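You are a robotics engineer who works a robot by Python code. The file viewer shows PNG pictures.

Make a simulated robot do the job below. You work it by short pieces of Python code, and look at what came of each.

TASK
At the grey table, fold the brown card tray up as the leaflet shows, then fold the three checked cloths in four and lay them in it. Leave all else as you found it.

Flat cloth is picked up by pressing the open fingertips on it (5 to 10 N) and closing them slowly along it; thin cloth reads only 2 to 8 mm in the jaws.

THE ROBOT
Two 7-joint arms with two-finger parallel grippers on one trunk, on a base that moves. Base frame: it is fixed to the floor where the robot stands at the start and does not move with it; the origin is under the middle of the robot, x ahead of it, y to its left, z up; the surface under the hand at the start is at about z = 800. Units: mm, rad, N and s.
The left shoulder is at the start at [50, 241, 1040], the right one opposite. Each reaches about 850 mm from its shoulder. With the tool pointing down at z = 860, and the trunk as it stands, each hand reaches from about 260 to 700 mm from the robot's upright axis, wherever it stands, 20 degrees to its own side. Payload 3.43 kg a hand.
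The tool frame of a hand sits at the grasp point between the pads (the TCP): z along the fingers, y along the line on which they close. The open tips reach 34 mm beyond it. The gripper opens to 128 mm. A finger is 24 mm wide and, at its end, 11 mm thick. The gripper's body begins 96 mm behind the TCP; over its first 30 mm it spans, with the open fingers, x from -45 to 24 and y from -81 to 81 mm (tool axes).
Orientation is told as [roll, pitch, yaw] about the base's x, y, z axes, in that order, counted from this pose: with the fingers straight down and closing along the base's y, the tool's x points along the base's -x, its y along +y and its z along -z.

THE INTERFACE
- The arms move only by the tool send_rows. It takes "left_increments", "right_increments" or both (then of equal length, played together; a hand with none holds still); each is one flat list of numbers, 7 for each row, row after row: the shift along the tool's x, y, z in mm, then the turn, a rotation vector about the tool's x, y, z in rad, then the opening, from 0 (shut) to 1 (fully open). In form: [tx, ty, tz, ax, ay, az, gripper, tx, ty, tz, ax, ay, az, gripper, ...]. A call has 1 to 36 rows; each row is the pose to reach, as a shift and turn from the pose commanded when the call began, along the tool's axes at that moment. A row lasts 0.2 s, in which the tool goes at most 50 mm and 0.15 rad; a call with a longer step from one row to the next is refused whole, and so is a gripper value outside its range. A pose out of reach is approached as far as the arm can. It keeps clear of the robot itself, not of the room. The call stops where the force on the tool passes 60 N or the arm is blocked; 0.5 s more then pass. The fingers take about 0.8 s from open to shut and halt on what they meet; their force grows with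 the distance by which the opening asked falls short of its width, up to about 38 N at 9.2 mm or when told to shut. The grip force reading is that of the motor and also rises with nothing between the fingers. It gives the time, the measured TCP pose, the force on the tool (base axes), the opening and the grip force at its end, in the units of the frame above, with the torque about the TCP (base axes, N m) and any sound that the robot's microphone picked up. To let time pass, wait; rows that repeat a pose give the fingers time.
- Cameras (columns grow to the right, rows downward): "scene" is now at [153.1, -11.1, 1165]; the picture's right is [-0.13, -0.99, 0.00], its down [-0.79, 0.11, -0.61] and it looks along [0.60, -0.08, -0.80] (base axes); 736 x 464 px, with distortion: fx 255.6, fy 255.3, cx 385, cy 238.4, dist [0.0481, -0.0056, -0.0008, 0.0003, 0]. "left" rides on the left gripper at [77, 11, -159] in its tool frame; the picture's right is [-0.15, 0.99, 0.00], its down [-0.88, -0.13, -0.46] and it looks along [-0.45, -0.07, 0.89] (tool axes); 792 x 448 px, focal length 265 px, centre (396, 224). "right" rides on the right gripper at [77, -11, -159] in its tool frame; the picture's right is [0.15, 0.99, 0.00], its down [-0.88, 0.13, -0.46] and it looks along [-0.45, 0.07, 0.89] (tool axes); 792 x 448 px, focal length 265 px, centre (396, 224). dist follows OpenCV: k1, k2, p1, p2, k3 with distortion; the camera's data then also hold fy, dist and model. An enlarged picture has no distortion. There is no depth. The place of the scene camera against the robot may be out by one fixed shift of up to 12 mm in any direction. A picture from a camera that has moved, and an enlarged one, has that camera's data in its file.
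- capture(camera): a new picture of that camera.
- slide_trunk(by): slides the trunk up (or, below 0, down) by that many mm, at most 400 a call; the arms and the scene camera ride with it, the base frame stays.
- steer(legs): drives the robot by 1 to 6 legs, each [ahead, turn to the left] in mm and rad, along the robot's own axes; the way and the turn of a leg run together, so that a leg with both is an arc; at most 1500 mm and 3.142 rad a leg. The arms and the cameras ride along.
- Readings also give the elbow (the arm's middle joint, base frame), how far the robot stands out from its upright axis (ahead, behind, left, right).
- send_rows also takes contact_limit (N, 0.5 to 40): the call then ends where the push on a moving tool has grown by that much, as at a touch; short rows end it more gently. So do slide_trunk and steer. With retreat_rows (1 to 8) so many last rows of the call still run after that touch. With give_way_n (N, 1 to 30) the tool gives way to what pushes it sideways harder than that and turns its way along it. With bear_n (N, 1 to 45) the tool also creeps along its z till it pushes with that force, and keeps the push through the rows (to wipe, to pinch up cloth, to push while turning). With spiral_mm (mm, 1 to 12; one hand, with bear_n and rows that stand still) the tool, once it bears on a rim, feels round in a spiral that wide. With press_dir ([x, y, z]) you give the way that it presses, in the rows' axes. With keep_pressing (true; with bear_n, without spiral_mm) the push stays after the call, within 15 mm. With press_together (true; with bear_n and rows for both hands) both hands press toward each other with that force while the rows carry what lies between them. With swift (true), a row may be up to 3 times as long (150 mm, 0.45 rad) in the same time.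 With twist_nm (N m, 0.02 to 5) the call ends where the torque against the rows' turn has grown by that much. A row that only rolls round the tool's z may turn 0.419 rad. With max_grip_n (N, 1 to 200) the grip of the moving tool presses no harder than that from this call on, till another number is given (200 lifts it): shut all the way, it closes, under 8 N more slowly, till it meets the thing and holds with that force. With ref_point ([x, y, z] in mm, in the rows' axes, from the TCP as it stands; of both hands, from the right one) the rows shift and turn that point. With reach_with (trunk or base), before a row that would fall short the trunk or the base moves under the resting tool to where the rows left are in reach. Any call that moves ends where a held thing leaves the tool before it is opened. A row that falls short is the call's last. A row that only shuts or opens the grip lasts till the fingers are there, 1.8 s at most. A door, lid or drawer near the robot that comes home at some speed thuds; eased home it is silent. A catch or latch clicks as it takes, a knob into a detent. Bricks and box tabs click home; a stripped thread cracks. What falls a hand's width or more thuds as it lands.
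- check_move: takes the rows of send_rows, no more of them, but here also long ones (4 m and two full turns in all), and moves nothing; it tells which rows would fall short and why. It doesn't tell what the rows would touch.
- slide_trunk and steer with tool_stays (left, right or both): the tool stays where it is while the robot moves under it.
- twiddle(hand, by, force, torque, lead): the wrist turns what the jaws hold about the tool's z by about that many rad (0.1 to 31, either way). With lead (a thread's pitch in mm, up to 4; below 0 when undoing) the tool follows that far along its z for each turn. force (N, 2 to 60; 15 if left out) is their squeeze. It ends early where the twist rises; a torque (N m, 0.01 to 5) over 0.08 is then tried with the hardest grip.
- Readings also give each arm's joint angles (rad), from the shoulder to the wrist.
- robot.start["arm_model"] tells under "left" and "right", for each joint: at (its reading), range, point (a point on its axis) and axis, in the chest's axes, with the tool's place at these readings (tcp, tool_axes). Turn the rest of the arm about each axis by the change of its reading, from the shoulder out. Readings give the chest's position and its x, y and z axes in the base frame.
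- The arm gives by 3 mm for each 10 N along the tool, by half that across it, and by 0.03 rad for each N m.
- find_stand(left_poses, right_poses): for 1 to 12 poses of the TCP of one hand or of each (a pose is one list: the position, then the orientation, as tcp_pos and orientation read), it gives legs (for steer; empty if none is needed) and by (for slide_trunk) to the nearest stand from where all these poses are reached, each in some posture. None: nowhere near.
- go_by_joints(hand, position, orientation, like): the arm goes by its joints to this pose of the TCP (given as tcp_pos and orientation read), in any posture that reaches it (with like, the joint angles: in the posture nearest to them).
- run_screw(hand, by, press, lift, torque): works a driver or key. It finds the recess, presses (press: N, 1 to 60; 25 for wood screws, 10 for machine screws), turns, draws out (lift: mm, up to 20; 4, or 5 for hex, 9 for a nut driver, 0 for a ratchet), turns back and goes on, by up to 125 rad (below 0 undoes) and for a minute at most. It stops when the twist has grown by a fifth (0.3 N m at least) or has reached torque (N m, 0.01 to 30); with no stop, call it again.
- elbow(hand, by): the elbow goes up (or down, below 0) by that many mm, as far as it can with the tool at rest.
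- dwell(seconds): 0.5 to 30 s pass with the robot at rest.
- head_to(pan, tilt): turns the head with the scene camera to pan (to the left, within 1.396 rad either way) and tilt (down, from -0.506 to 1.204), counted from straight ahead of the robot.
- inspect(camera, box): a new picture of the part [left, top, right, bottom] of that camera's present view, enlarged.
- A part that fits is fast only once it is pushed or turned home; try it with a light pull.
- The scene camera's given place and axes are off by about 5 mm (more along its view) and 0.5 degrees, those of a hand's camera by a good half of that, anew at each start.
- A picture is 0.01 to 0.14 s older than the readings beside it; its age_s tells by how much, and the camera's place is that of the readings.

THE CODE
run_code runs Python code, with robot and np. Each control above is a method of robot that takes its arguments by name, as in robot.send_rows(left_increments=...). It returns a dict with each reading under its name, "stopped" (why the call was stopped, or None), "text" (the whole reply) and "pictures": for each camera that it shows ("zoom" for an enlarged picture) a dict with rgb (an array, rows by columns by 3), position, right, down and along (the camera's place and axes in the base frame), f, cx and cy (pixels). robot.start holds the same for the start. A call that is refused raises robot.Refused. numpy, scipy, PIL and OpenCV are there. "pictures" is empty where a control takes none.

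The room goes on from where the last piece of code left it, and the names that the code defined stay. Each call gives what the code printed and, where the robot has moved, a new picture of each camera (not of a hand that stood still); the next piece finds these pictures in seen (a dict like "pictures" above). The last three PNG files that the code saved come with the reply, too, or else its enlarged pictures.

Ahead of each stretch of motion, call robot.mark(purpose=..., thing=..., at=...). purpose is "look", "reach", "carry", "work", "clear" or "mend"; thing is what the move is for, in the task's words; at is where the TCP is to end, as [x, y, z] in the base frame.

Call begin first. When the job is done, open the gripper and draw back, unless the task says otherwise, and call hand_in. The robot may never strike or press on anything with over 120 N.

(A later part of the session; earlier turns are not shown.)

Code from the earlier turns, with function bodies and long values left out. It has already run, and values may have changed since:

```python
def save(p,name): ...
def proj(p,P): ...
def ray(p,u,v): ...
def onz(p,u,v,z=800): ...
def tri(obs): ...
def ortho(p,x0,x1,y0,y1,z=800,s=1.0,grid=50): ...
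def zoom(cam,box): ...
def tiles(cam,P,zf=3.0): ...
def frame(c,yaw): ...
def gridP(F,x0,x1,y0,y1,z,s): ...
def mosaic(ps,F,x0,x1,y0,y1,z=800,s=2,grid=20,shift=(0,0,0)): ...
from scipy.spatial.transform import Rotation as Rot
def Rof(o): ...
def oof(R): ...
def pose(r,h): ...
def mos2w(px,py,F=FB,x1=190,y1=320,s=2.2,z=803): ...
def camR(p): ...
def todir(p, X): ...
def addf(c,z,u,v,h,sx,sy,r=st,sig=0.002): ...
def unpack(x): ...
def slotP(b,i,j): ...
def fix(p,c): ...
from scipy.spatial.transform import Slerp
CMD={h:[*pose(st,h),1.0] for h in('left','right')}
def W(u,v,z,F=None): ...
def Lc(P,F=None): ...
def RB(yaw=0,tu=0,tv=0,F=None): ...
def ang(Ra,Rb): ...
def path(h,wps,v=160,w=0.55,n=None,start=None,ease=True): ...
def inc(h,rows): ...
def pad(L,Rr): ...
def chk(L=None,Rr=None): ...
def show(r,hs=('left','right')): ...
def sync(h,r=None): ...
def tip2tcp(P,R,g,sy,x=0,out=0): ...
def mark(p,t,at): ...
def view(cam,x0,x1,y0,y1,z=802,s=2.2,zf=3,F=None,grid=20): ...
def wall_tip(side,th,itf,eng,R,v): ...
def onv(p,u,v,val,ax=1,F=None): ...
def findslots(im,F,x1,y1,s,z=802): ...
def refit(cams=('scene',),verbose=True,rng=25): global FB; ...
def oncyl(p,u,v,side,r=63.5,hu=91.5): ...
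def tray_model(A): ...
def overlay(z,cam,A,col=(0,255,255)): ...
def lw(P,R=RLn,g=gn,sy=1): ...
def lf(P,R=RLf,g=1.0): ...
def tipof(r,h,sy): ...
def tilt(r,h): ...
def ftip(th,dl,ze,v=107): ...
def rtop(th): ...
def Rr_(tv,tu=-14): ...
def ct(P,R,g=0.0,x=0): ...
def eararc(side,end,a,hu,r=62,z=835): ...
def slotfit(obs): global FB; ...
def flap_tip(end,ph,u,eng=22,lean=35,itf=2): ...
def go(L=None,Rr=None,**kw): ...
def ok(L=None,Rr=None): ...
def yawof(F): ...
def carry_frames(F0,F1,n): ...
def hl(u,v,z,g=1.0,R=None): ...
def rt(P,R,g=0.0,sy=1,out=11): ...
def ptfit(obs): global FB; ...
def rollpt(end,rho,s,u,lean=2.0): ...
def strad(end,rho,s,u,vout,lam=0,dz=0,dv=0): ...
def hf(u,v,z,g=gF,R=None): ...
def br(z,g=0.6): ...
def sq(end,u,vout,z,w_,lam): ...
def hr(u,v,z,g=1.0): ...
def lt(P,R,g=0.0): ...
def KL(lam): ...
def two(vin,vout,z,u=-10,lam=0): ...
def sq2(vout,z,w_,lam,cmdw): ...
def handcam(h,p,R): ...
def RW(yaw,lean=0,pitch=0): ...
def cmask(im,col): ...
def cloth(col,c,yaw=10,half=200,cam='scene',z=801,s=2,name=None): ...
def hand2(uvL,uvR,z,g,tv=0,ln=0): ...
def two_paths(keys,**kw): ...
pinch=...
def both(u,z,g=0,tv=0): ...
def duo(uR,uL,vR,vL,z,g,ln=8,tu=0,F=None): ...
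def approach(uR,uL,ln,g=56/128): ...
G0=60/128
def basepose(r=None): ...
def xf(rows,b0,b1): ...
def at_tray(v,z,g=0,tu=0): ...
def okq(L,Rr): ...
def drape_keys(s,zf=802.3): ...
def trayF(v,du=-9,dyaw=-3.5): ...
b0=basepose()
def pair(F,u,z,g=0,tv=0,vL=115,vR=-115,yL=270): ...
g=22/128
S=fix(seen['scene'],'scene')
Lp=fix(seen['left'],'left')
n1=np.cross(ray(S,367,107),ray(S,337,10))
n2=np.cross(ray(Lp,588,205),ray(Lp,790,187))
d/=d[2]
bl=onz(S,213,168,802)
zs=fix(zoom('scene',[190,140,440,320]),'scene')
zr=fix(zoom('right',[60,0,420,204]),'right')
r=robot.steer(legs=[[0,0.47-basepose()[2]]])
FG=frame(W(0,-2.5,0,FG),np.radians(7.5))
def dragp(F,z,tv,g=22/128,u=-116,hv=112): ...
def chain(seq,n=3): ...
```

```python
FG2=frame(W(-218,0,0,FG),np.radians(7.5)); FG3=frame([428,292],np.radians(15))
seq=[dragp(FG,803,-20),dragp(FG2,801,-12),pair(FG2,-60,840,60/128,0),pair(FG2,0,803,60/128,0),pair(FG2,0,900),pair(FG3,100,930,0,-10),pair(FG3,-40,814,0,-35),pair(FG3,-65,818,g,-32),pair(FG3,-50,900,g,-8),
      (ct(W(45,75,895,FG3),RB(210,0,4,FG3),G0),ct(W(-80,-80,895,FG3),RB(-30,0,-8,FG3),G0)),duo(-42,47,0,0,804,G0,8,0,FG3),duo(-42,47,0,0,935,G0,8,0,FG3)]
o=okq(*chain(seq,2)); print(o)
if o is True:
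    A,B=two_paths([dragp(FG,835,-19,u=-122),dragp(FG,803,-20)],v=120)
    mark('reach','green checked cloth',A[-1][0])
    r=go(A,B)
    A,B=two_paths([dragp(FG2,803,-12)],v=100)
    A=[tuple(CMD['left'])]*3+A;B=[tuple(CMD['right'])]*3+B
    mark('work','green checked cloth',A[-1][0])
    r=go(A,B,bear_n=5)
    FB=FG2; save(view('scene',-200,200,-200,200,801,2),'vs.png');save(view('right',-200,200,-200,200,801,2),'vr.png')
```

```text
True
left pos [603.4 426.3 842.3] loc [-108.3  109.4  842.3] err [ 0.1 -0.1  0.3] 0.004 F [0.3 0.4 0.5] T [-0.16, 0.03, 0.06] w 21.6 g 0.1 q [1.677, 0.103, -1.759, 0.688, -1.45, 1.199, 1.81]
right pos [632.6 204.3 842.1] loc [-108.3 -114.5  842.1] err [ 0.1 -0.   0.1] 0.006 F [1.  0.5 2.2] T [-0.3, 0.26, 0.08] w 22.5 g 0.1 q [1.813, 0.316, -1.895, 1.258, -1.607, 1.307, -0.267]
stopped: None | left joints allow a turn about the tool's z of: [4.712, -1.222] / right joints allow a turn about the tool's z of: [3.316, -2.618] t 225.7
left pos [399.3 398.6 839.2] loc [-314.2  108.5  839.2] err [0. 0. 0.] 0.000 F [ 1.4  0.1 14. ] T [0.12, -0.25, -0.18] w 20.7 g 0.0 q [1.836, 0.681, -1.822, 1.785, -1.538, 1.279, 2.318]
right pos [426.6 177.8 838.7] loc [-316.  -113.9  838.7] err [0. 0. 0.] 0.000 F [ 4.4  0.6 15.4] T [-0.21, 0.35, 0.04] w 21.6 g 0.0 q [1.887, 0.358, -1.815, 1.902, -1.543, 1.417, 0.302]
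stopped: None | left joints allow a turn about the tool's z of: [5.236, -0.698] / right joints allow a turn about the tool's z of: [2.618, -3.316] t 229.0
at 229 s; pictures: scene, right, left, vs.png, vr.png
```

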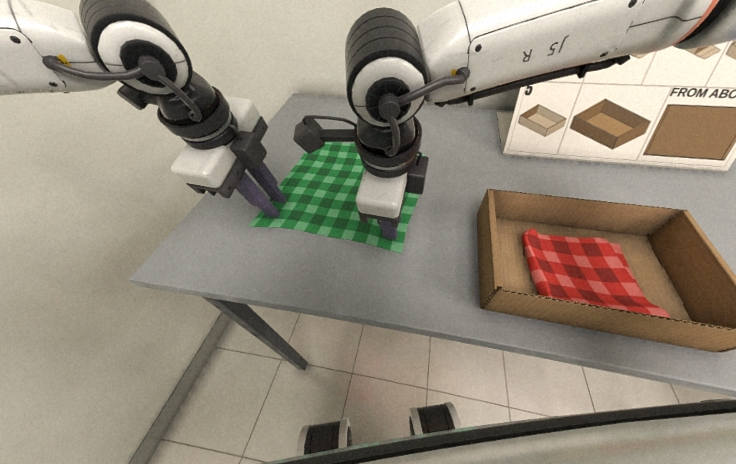

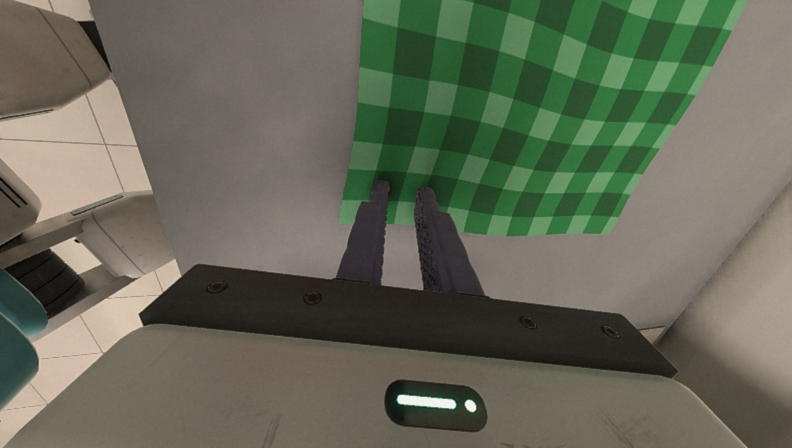

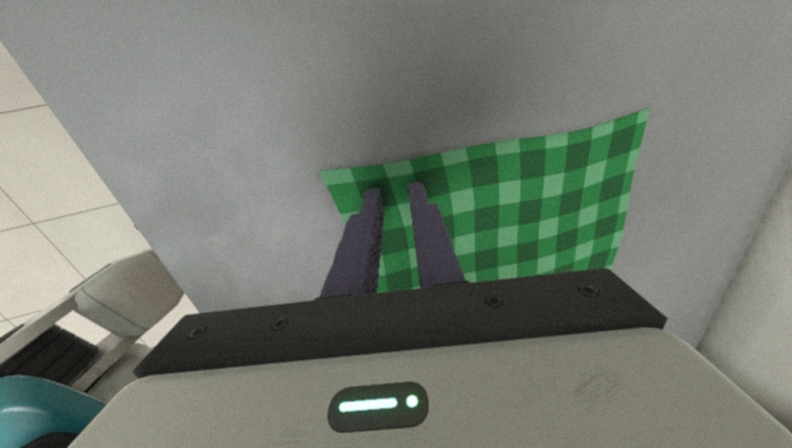

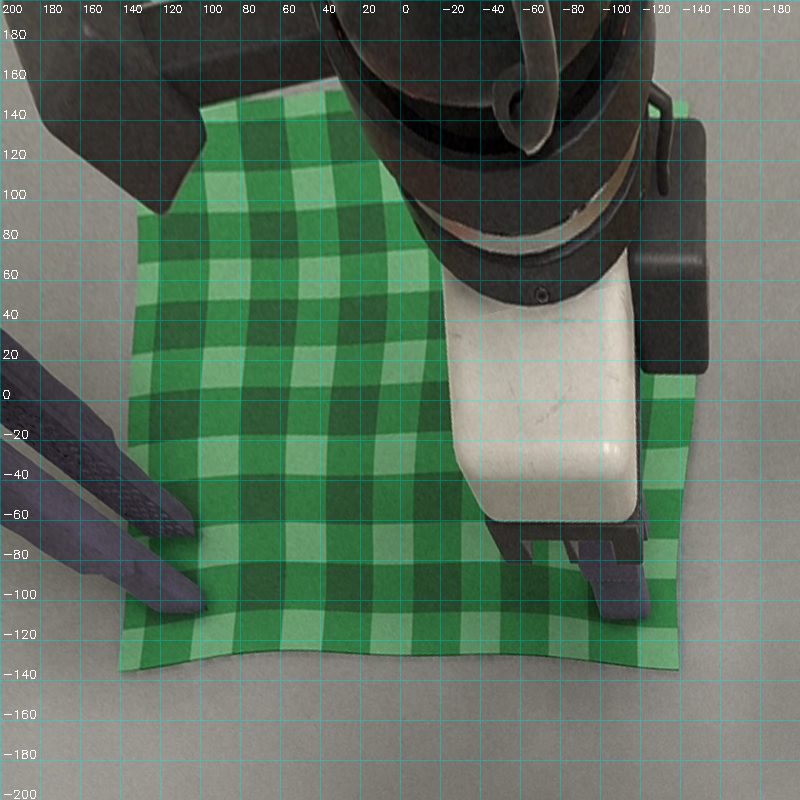

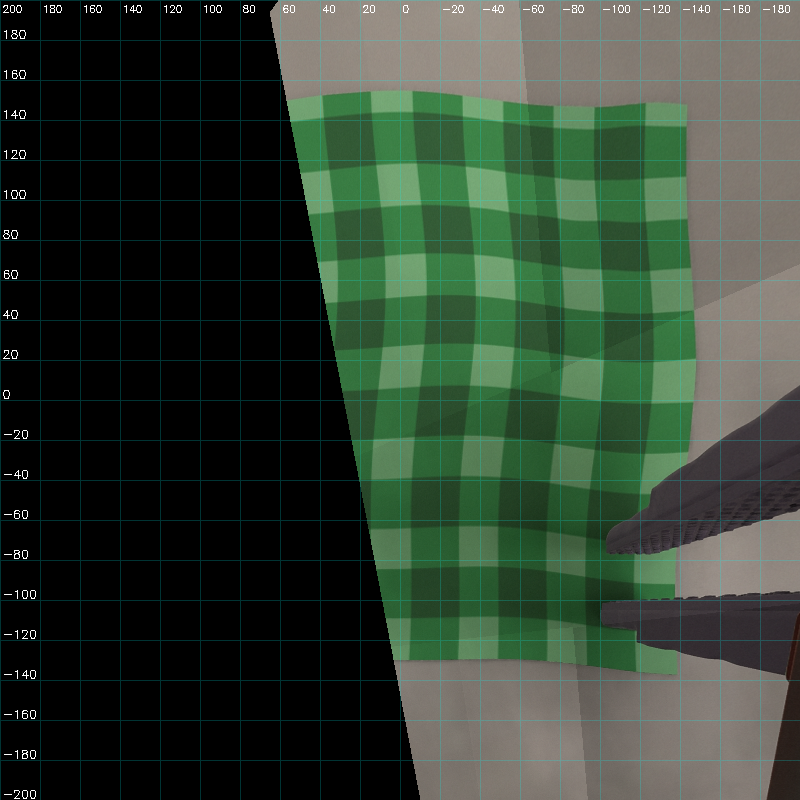

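```python
for h in('left','right'): CMD[h][0]=CMD[h][0]+CMD[h][1][:,2]*6
FG2=frame(W(7,-1,0,FG2),np.radians(7.5)); FB=FG2; G0=58/128
A,B=two_paths([pair(FG2,-92,832,34/128,-10,112,-112),pair(FG2,-25,836,G0,-2,114,-114),pair(FG2,0,812,G0,0,114,-114)],v=130)
if ok(A,B):
    mark('reach','green checked cloth',A[-1][0]); r=go(A,B)
    save(view('left',-170,170,-170,170,801,2),'vl.png');save(view('right',-170,170,-170,170,801,2),'vr.png')
```

```text
left pos [497.1 414.4 840.4] loc [ -4.2 114.9 840.4] err [-4.3  0.4 -5.6] 0.022 F [-2.9 -0.1 -1.4] T [0.1, -0.5, -0.1] w 58.5 g 0.1 q [1.73, 0.206, -1.787, 0.888, -1.33, 1.55, 1.885]
right pos [528.2 187.9 842.9] loc [  -2.9 -113.7  842.9] err [-2.9 -0.1 -3.1] 0.013 F [0.1 0.4 1.8] T [-0.2, -0.01, 0.02] w 57.9 g 0.0 q [1.772, 0.367, -1.754, 1.368, -1.353, 1.51, -0.25]
stopped: None | left joints allow a turn about the tool's z of: [4.887, -1.047] / right joints allow a turn about the tool's z of: [3.316, -2.618] t 230.9
at 231 s; pictures: scene, right, left, vl.png, vr.png
```

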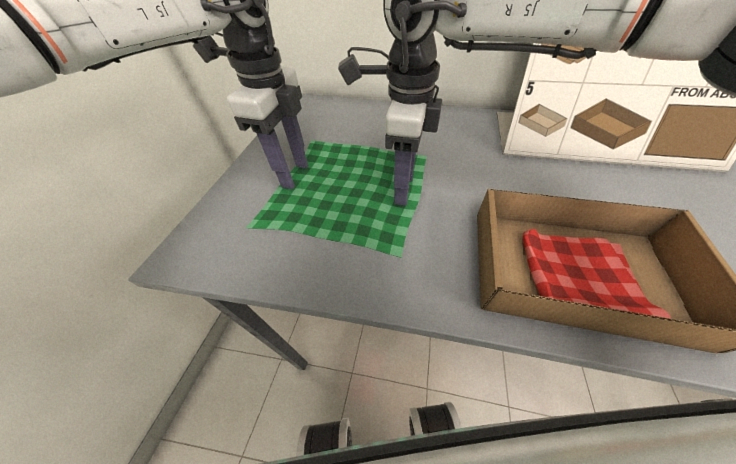

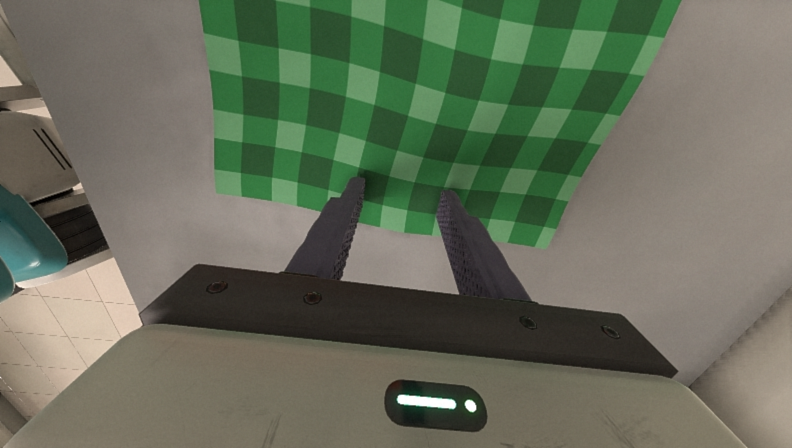

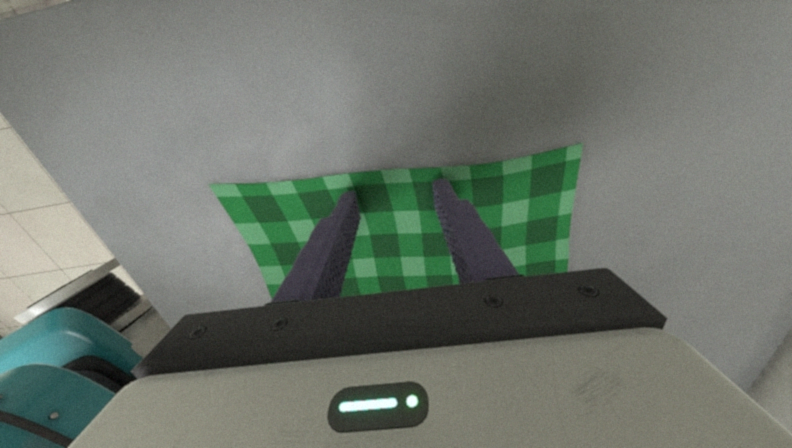

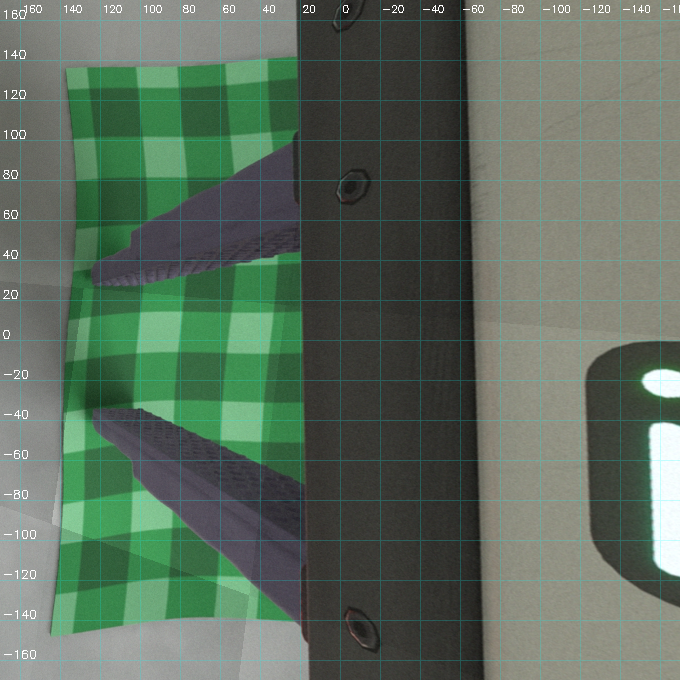

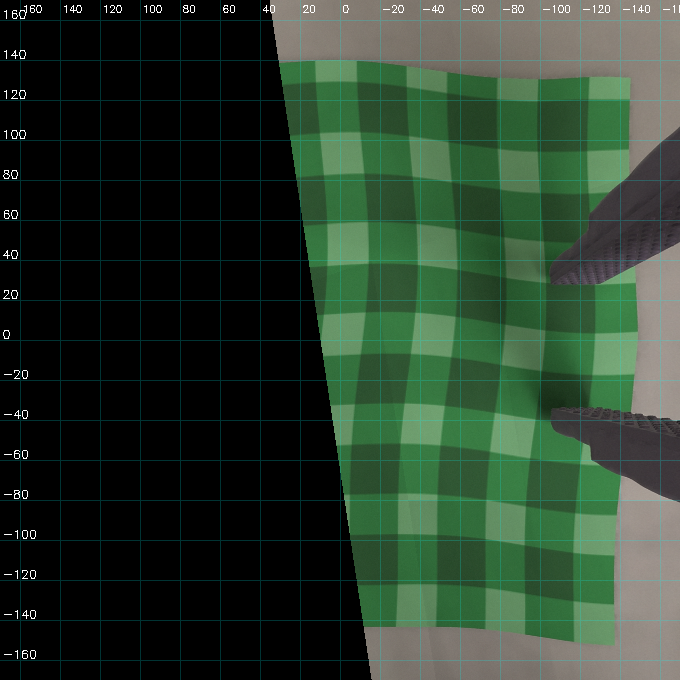

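```python
sync('left');sync('right')
PL=np.array([-4,114.]);PR=np.array([-8.5,-116.])
def pair2(F,u,z,g=0,tv=0): return ct(W(PL[0]+u,PL[1],z,F),RB(-90,0,tv,F),g),ct(W(PR[0]+u,PR[1],z,F),RB(-90,0,tv,F),g)
a,b=pair2(FG2,0,804,G0)
r=go(path('left',[a],n=2),path('right',[b],n=2))
mark('work','green checked cloth',a[0])
r=pinch(('left','right'),G0,8,5)
save(zoom('left',[180,90,620,300]),'z1.png'); save(zoom('right',[180,90,620,300]),'z2.png')
```

```text
left pos [497.4 413.8 838.3] loc [ -4.  114.3 838.3] err [-0.   0.3  0.3] 0.004 F [-0.8 -1.1 -2.3] T [0.1, -0.02, -0.03] w 58.5 g 0.0 q [1.731, 0.23, -1.785, 0.935, -1.34, 1.518, 1.908]
right pos [523.4 184.3 838.7] loc [  -8.2 -116.6  838.7] err [ 0.4 -0.6  0.7] 0.006 F [0.3 1.  1.2] T [-0.27, -0.02, -0.01] w 57.9 g 0.0 q [1.772, 0.384, -1.759, 1.414, -1.367, 1.492, -0.213]
stopped: None | left joints allow a turn about the tool's z of: [4.887, -1.047] / right joints allow a turn about the tool's z of: [3.316, -2.793] t 231.6
left pos [498.1 413.4 835.6] loc [ -3.3 113.8 835.6] err [0. 0. 0.] 0.000 F [-0.1 -0.8  7.9] T [-0.11, 0.2, -0.01] w 3.3 g 10.9 q [1.724, 0.227, -1.787, 0.93, -1.344, 1.511, 1.906]
right pos [522.9 184.9 835. ] loc [  -8.6 -116.   835. ] err [0. 0. 0.] 0.000 F [0.3 1.  8. ] T [-0.12, 0.15, -0.01] w 8.7 g 24.9 q [1.765, 0.386, -1.761, 1.422, -1.379, 1.48, -0.208]
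stopped: None | left joints allow a turn about the tool's z of: [4.887, -1.047] / right joints allow a turn about the tool's z of: [3.316, -2.793] t 239.5
at 240 s; pictures: scene, right, left, z1.png, z2.png
```

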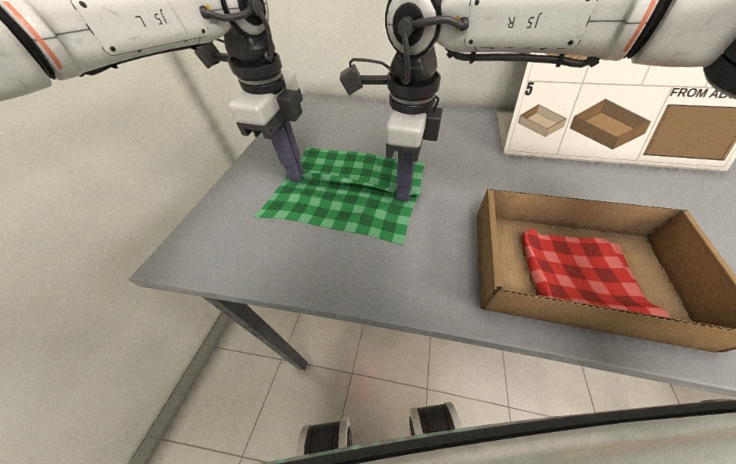

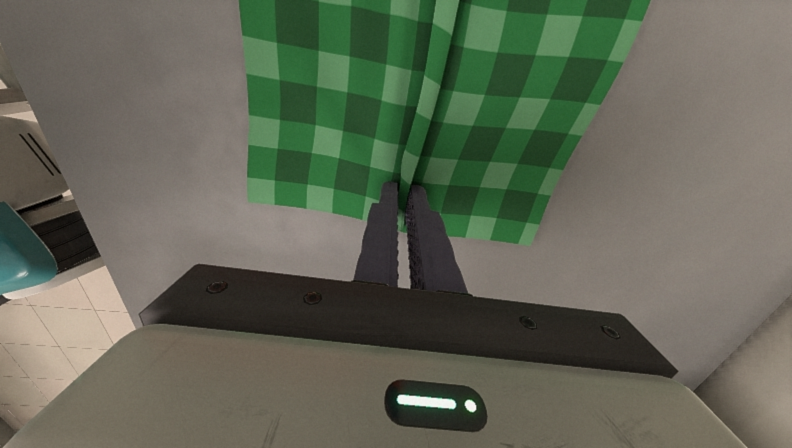

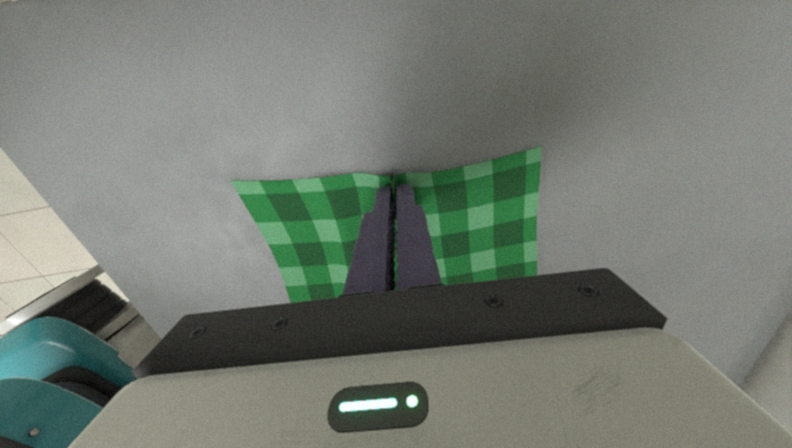

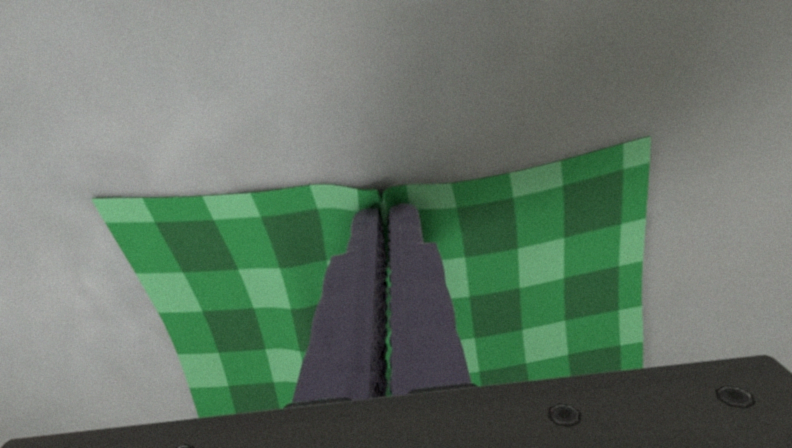

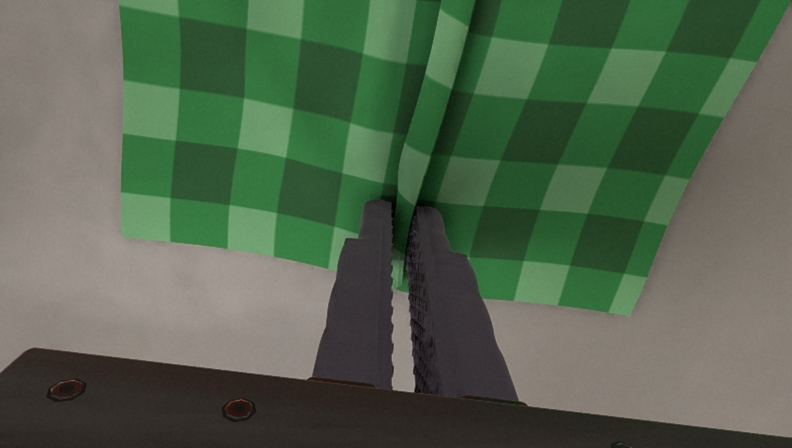

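```python
for h in('left','right'): CMD[h][0]=CMD[h][0]-[0,0,4.5]
a,b=pair2(FG2,0,803); a2,b2=pair2(FG2,0,832)
A=[a]*3+path('left',[a2],start=a,v=70);B=[b]*3+path('right',[b2],start=b,v=70)
r=go(A,B); sync('left');sync('right')
save(zoom('left',[180,90,620,300]),'z1.png'); save(zoom('right',[180,90,620,300]),'z2.png')
```

```text
left pos [497.1 414.9 863.6] loc [ -4.1 115.4 863.6] err [-0.3  1.4 -2.4] 0.006 F [-0.8 -0.9 -0.7] T [-0.02, 0.09, -0.02] w 3.3 g 11.0 q [1.766, 0.222, -1.768, 0.908, -1.323, 1.569, 1.883]
right pos [523.3 185.  865.4] loc [  -8.2 -115.9  865.4] err [ 0.3  0.1 -0.6] 0.005 F [ 0.2  0.8 -0.5] T [-0.13, 0.05, -0.09] w 3.3 g 4.5 q [1.808, 0.382, -1.73, 1.4, -1.339, 1.539, -0.223]
stopped: None | left joints allow a turn about the tool's z of: [4.887, -1.047] / right joints allow a turn about the tool's z of: [3.316, -2.793] t 242.0
at 242 s; pictures: scene, right, left, z1.png, z2.png
```

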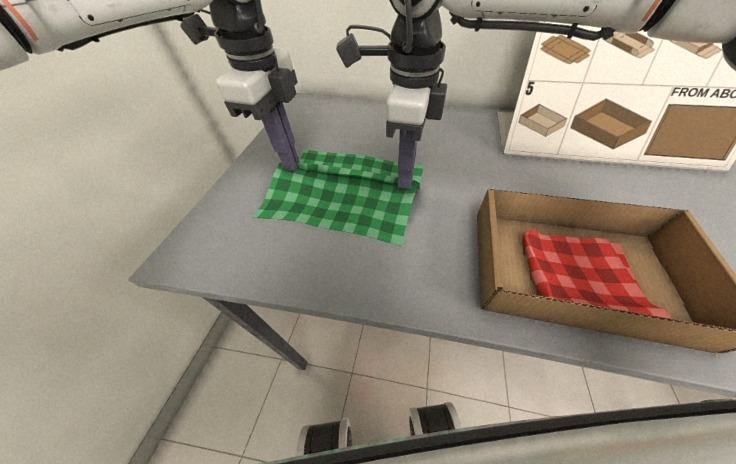

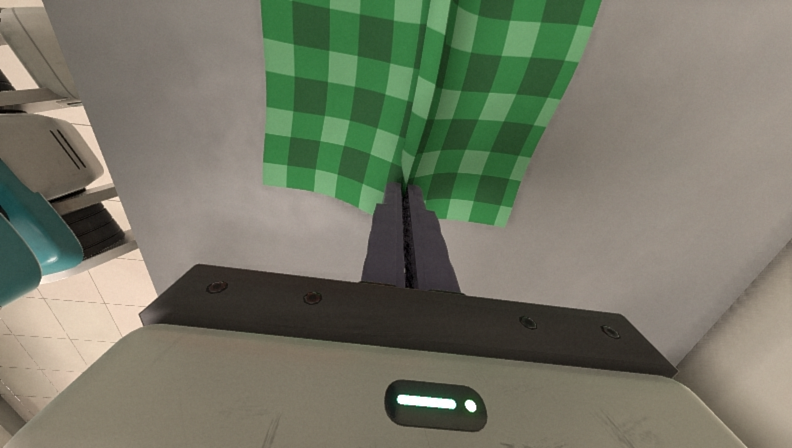

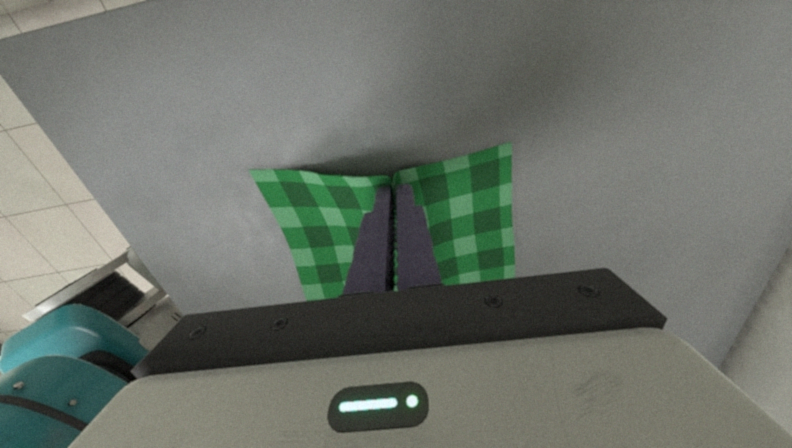

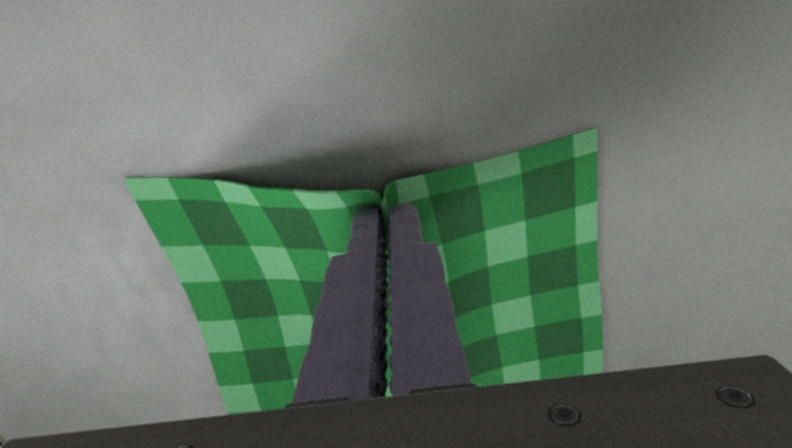

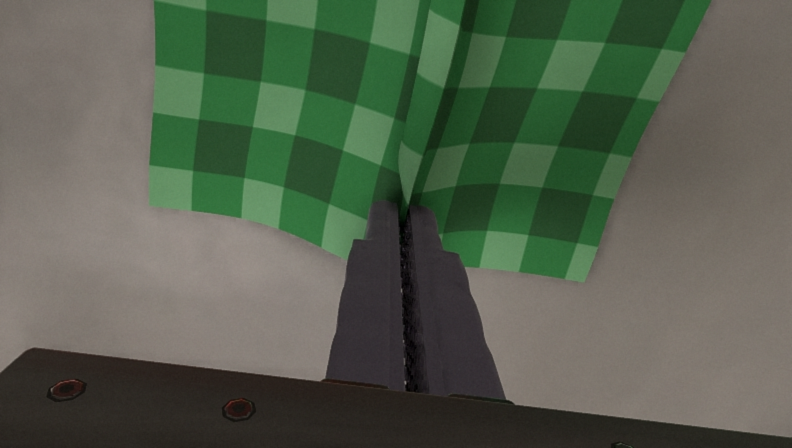

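```python
FGm=frame(W(0,4,0,FG2),np.radians(11))
up=[pair2(FG2,0,895),pair2(FGm,2,931,0,-3)]
dn=[pair2(FG3,80,928,0,-9),pair2(FG3,52,911,0,-16),pair2(FG3,-40,814,0,-35)]
A,B=two_paths(up,v=100)
A2=path('left',[k[0] for k in dn],start=A[-1],v=85,n=14);B2=path('right',[k[1] for k in dn],start=B[-1],v=85,n=14)
g=18/128
rel=[pair2(FG3,-46,814.5,g,-35),pair2(FG3,-68,816,g,-32)]
A=A+A[-1:];B=B+B[-1:]
o=okq(A+A2+[k[0] for k in rel],B+B2+[k[1] for k in rel]);print(o)
if o is True:
    mark('work','green checked cloth',A2[-1][0]); r=go(A+A2,B+B2); FB=FG3
    save(view('left',-140,160,-200,200,803,2.2),'vl.png');save(view('right',-140,160,-200,200,803,2.2),'vr.png')
```

```text
True
left pos [337.1 384.9 842.7] loc [-166.7  106.6  842.7] err [-0.1 -0.8  0.8] 0.006 F [ 0.2 -1.9  0.1] T [0.23, 0.19, -0.03] w 3.0 g 9.1 q [1.866, 0.948, -1.901, 2.372, -2.114, 1.199, 2.915]
right pos [392.6 161.5 842.4] loc [-140.8 -122.2  842.4] err [ 0.3 -0.9  0.5] 0.010 F [1.1 1.4 1.2] T [-0.31, 0.33, -0.03] w 3.3 g 3.5 q [1.965, 0.234, -1.89, 2.255, -1.895, 1.529, 0.675]
stopped: None | left joints allow a turn about the tool's z of: [6.283, -0.175] / right joints allow a turn about the tool's z of: [2.443, -3.84] t 246.9
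at 247 s; pictures: scene, right, left, vl.png, vr.png
```

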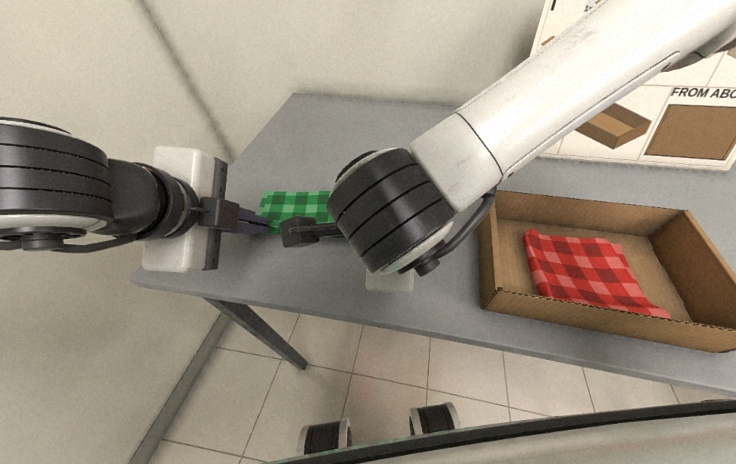

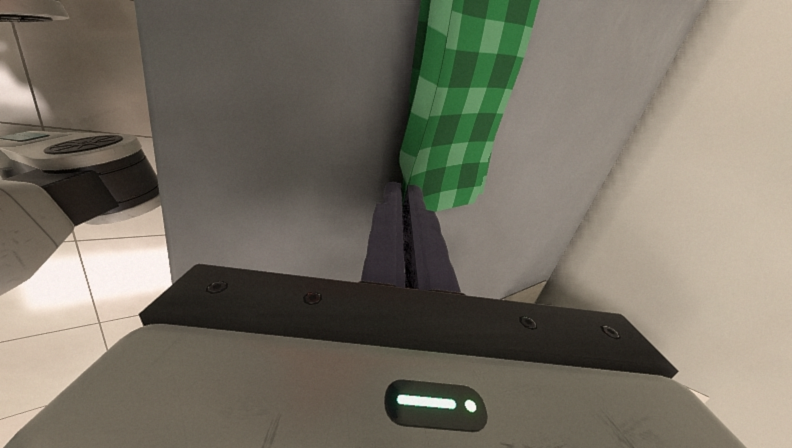

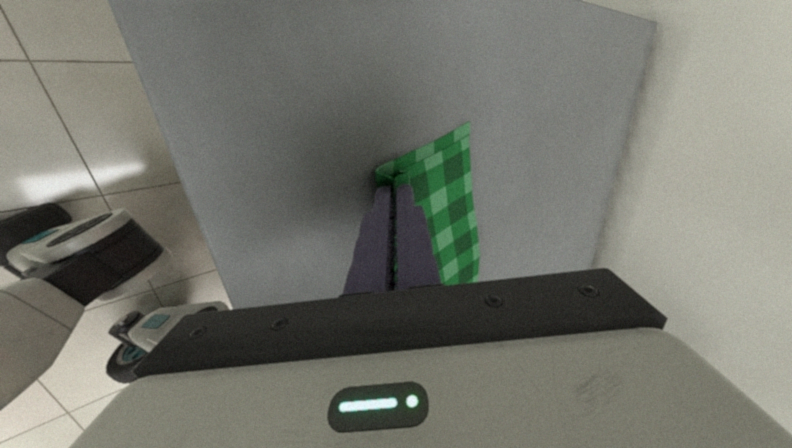

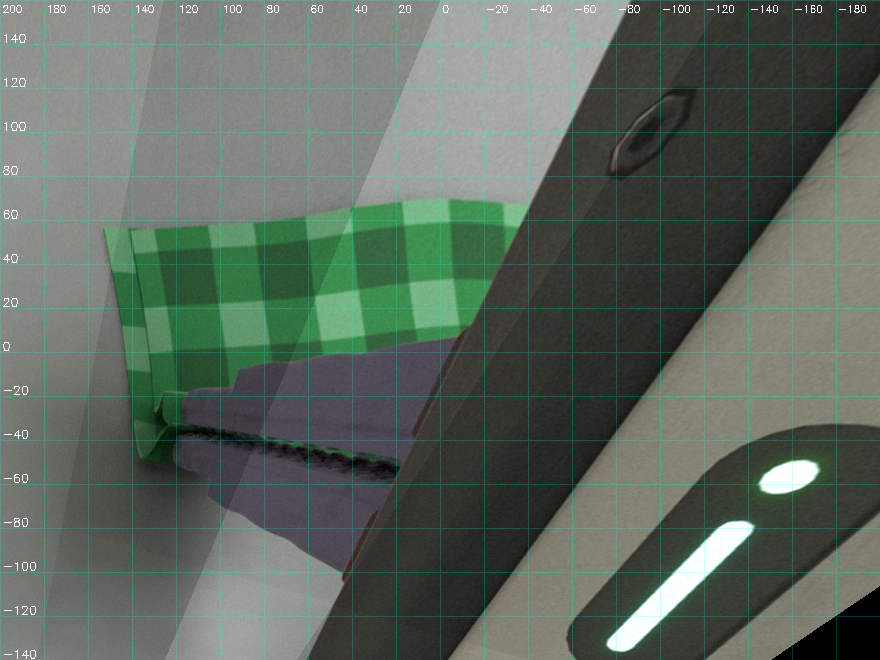

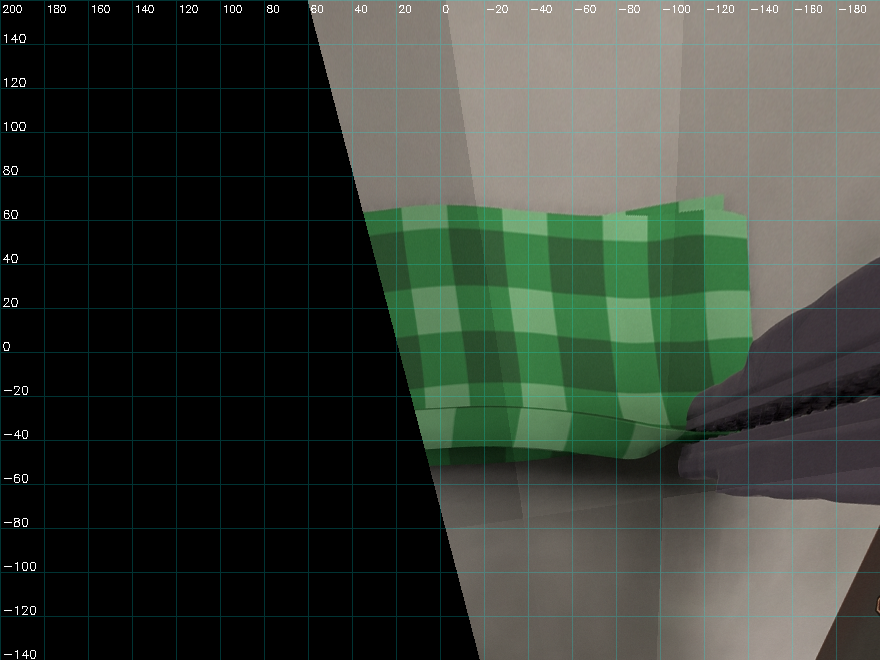

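```python
rel=[pair2(FG3,-47,814.5,g,-35),pair2(FG3,-72,815.5,g,-31)]
A,B=two_paths(rel,v=45,ease=False)
u1=pair2(FG3,-76,845,g,-22)
k3=(ct(W(-5,100,895),RB(240,0,-2),44/128),ct(W(-75,-100,895),RB(-58,0,-8),44/128))
A2=path('left',[u1[0],k3[0]],start=A[-1],v=140,n=8);B2=path('right',[u1[1],k3[1]],start=B[-1],v=140,n=8)
o=okq(A+A2,B+B2);print(o,len(A),len(A2),len(B2))
if o is True:
    mark('clear','green checked cloth',k3[0][0])
    r=go(A+A2,B+B2)
    save(view('left',-140,160,-200,200,803,2.2),'vl.png');save(view('right',-140,160,-200,200,803,2.2),'vr.png');save(zoom('scene',[230,160,440,290]),'z1.png')
```

```text
True 4 8 8
left pos [395.8 386.5 929. ] loc [ -6.6  99.6 929. ] err [-0.3 -0.5  0. ] 0.006 F [-2.1 -1.2 -3.7] T [0.47, -0.24, -0.11] w 45.0 g 0.0 q [1.957, 0.534, -1.726, 1.532, -1.262, 1.606, 1.81]
right pos [377.3 173.5 929.1] loc [ -79.6 -101.3  929.1] err [ 0.4 -1.3  0.4] 0.009 F [-0.4  0.1  0.5] T [-0.14, -0.14, -0.08] w 42.3 g 0.0 q [1.953, 0.358, -1.562, 1.908, -1.323, 1.616, -0.37]
stopped: None | left joints allow a turn about the tool's z of: [4.712, -1.222] / right joints allow a turn about the tool's z of: [4.189, -2.618] t 250.0
at 250 s; pictures: scene, right, left, vl.png, vr.png, z1.png
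```

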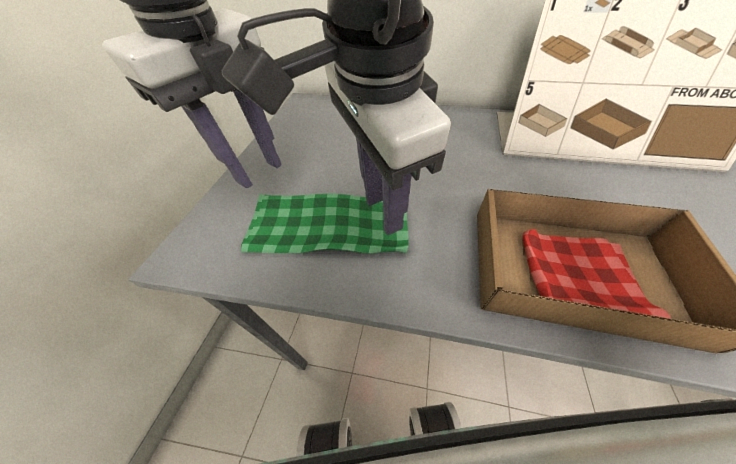

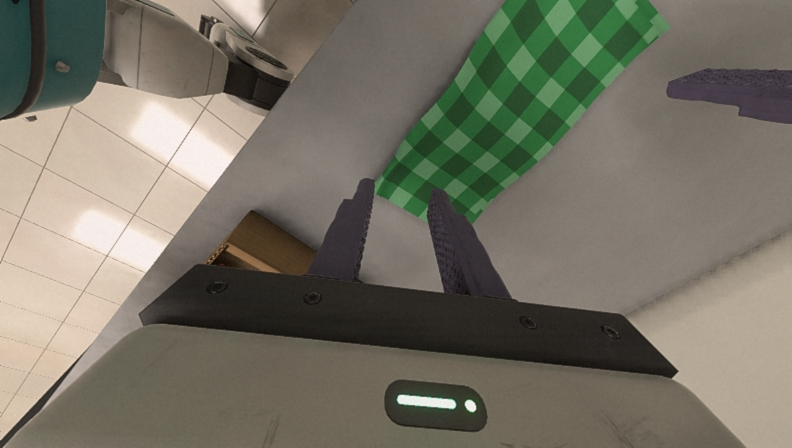

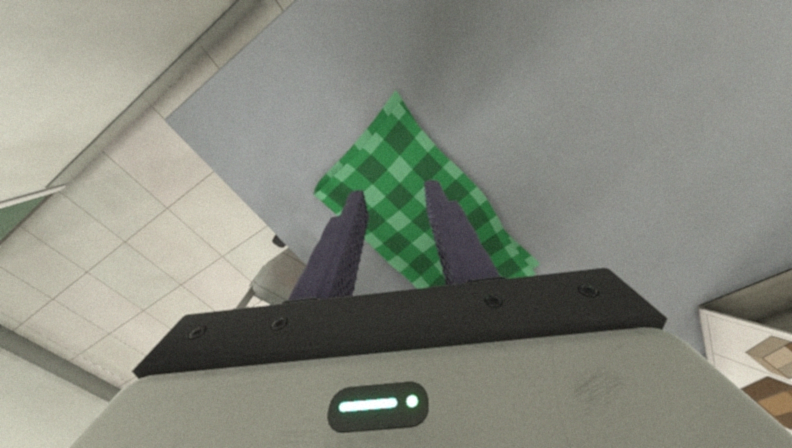

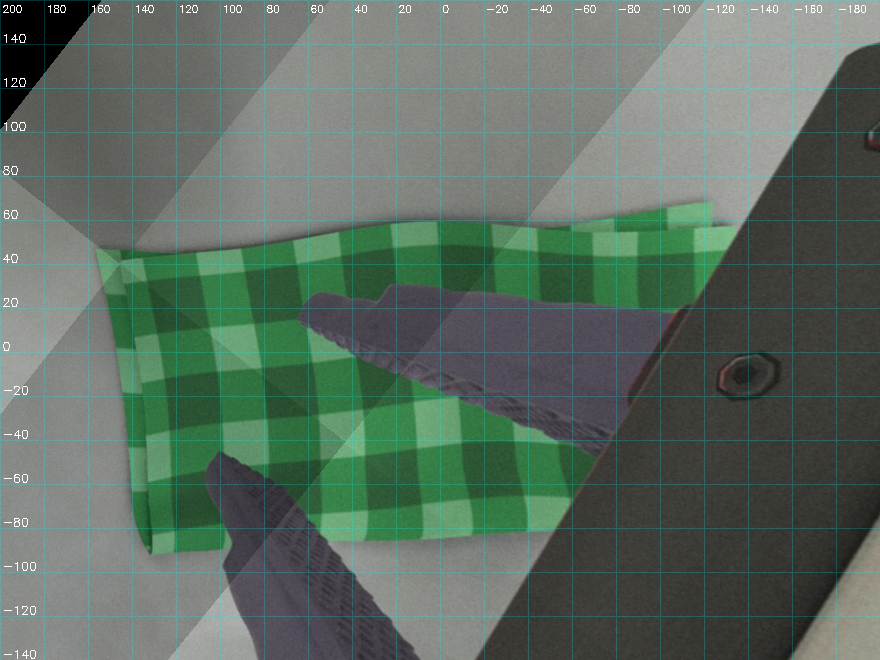

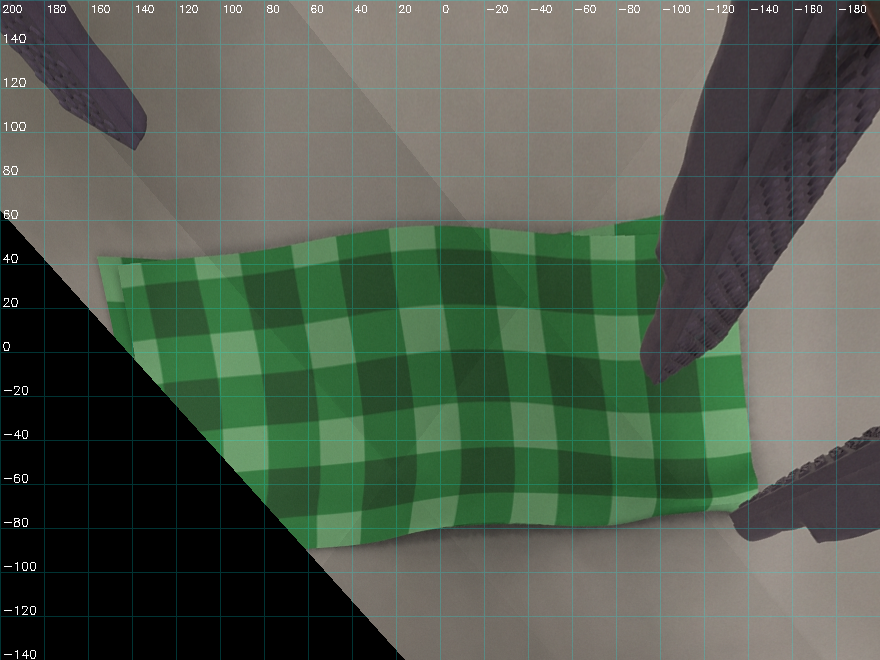

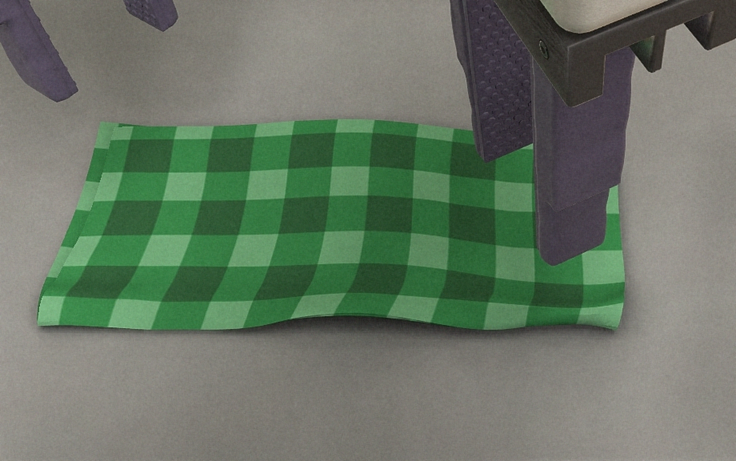

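```python
FG4=frame(W(-11,2.5,0,FG3),np.radians(20)); FB=FG4
G0=60/128; UR,UL,VR,VL=-44,43,-1,1.5
m=(ct(W(45,45,875),RB(200,0,5),G0),ct(W(-62,-45,875),RB(-20,0,-8),G0))
A,B=two_paths([m,duo(UR-5,UL+5,VR,VL,840,G0,8),duo(UR,UL,VR,VL,807,G0,8)],v=140)
o=okq(A+[duo(UR,UL,VR,VL,935,G0,8)[0]],B+[duo(UR,UL,VR,VL,935,G0,8)[1]]);print(o)
if o is True:
    mark('reach','green checked cloth',A[-1][0])
    r=go(A,B)
    mark('work','green checked cloth',CMD['left'][0])
    r=pinch(('left','right'),G0,8,5)
    save(view('left',-20,110,-160,160,803,3),'vl.png');save(view('scene',-100,110,-160,160,803,3),'vs.png'); save(zoom('left',[340,150,450,212]),'z1.png')
```

```text
True
left pos [461.1 309.3 840.7] loc [ 47.8   1.5 840.7] err [ 0. -0.  0.] 0.004 F [-0.7  0.1 -1.3] T [-0.08, -0.11, -0.21] w 59.4 g 0.0 q [1.719, 0.145, -1.714, 1.089, -1.283, 1.634, 0.801]
right pos [371.  273.  840.5] loc [-49.3  -1.8 840.5] err [-0.3 -1.  -0.2] 0.008 F [-0.2  0.2  0.6] T [-0.1, -0.03, 0.04] w 60.3 g 0.1 q [1.742, 0.066, -1.646, 1.604, -1.538, 1.517, -1.485]
stopped: None | left joints allow a turn about the tool's z of: [3.84, -2.269] / right joints allow a turn about the tool's z of: [4.538, -1.396] t 253.1
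left pos [460.1 308.6 837.6] loc [ 46.6   1.2 837.6] err [0. 0. 0.] 0.000 F [-2.2  0.6  8.5] T [0.11, -0.24, -0.17] w 11.1 g 37.4 q [1.712, 0.15, -1.714, 1.101, -1.29, 1.623, 0.806]
right pos [372.  273.2 836.6] loc [-48.3  -2.  836.6] err [0. 0. 0.] 0.000 F [ 1.2 -0.5  8.1] T [-0.21, 0.13, 0.09] w 4.2 g 10.1 q [1.735, 0.065, -1.653, 1.599, -1.546, 1.511, -1.487]
stopped: None | left joints allow a turn about the tool's z of: [3.84, -2.269] / right joints allow a turn about the tool's z of: [4.538, -1.396] t 266.0
at 266 s; pictures: scene, right, left, vl.png, vs.png, z1.png
```

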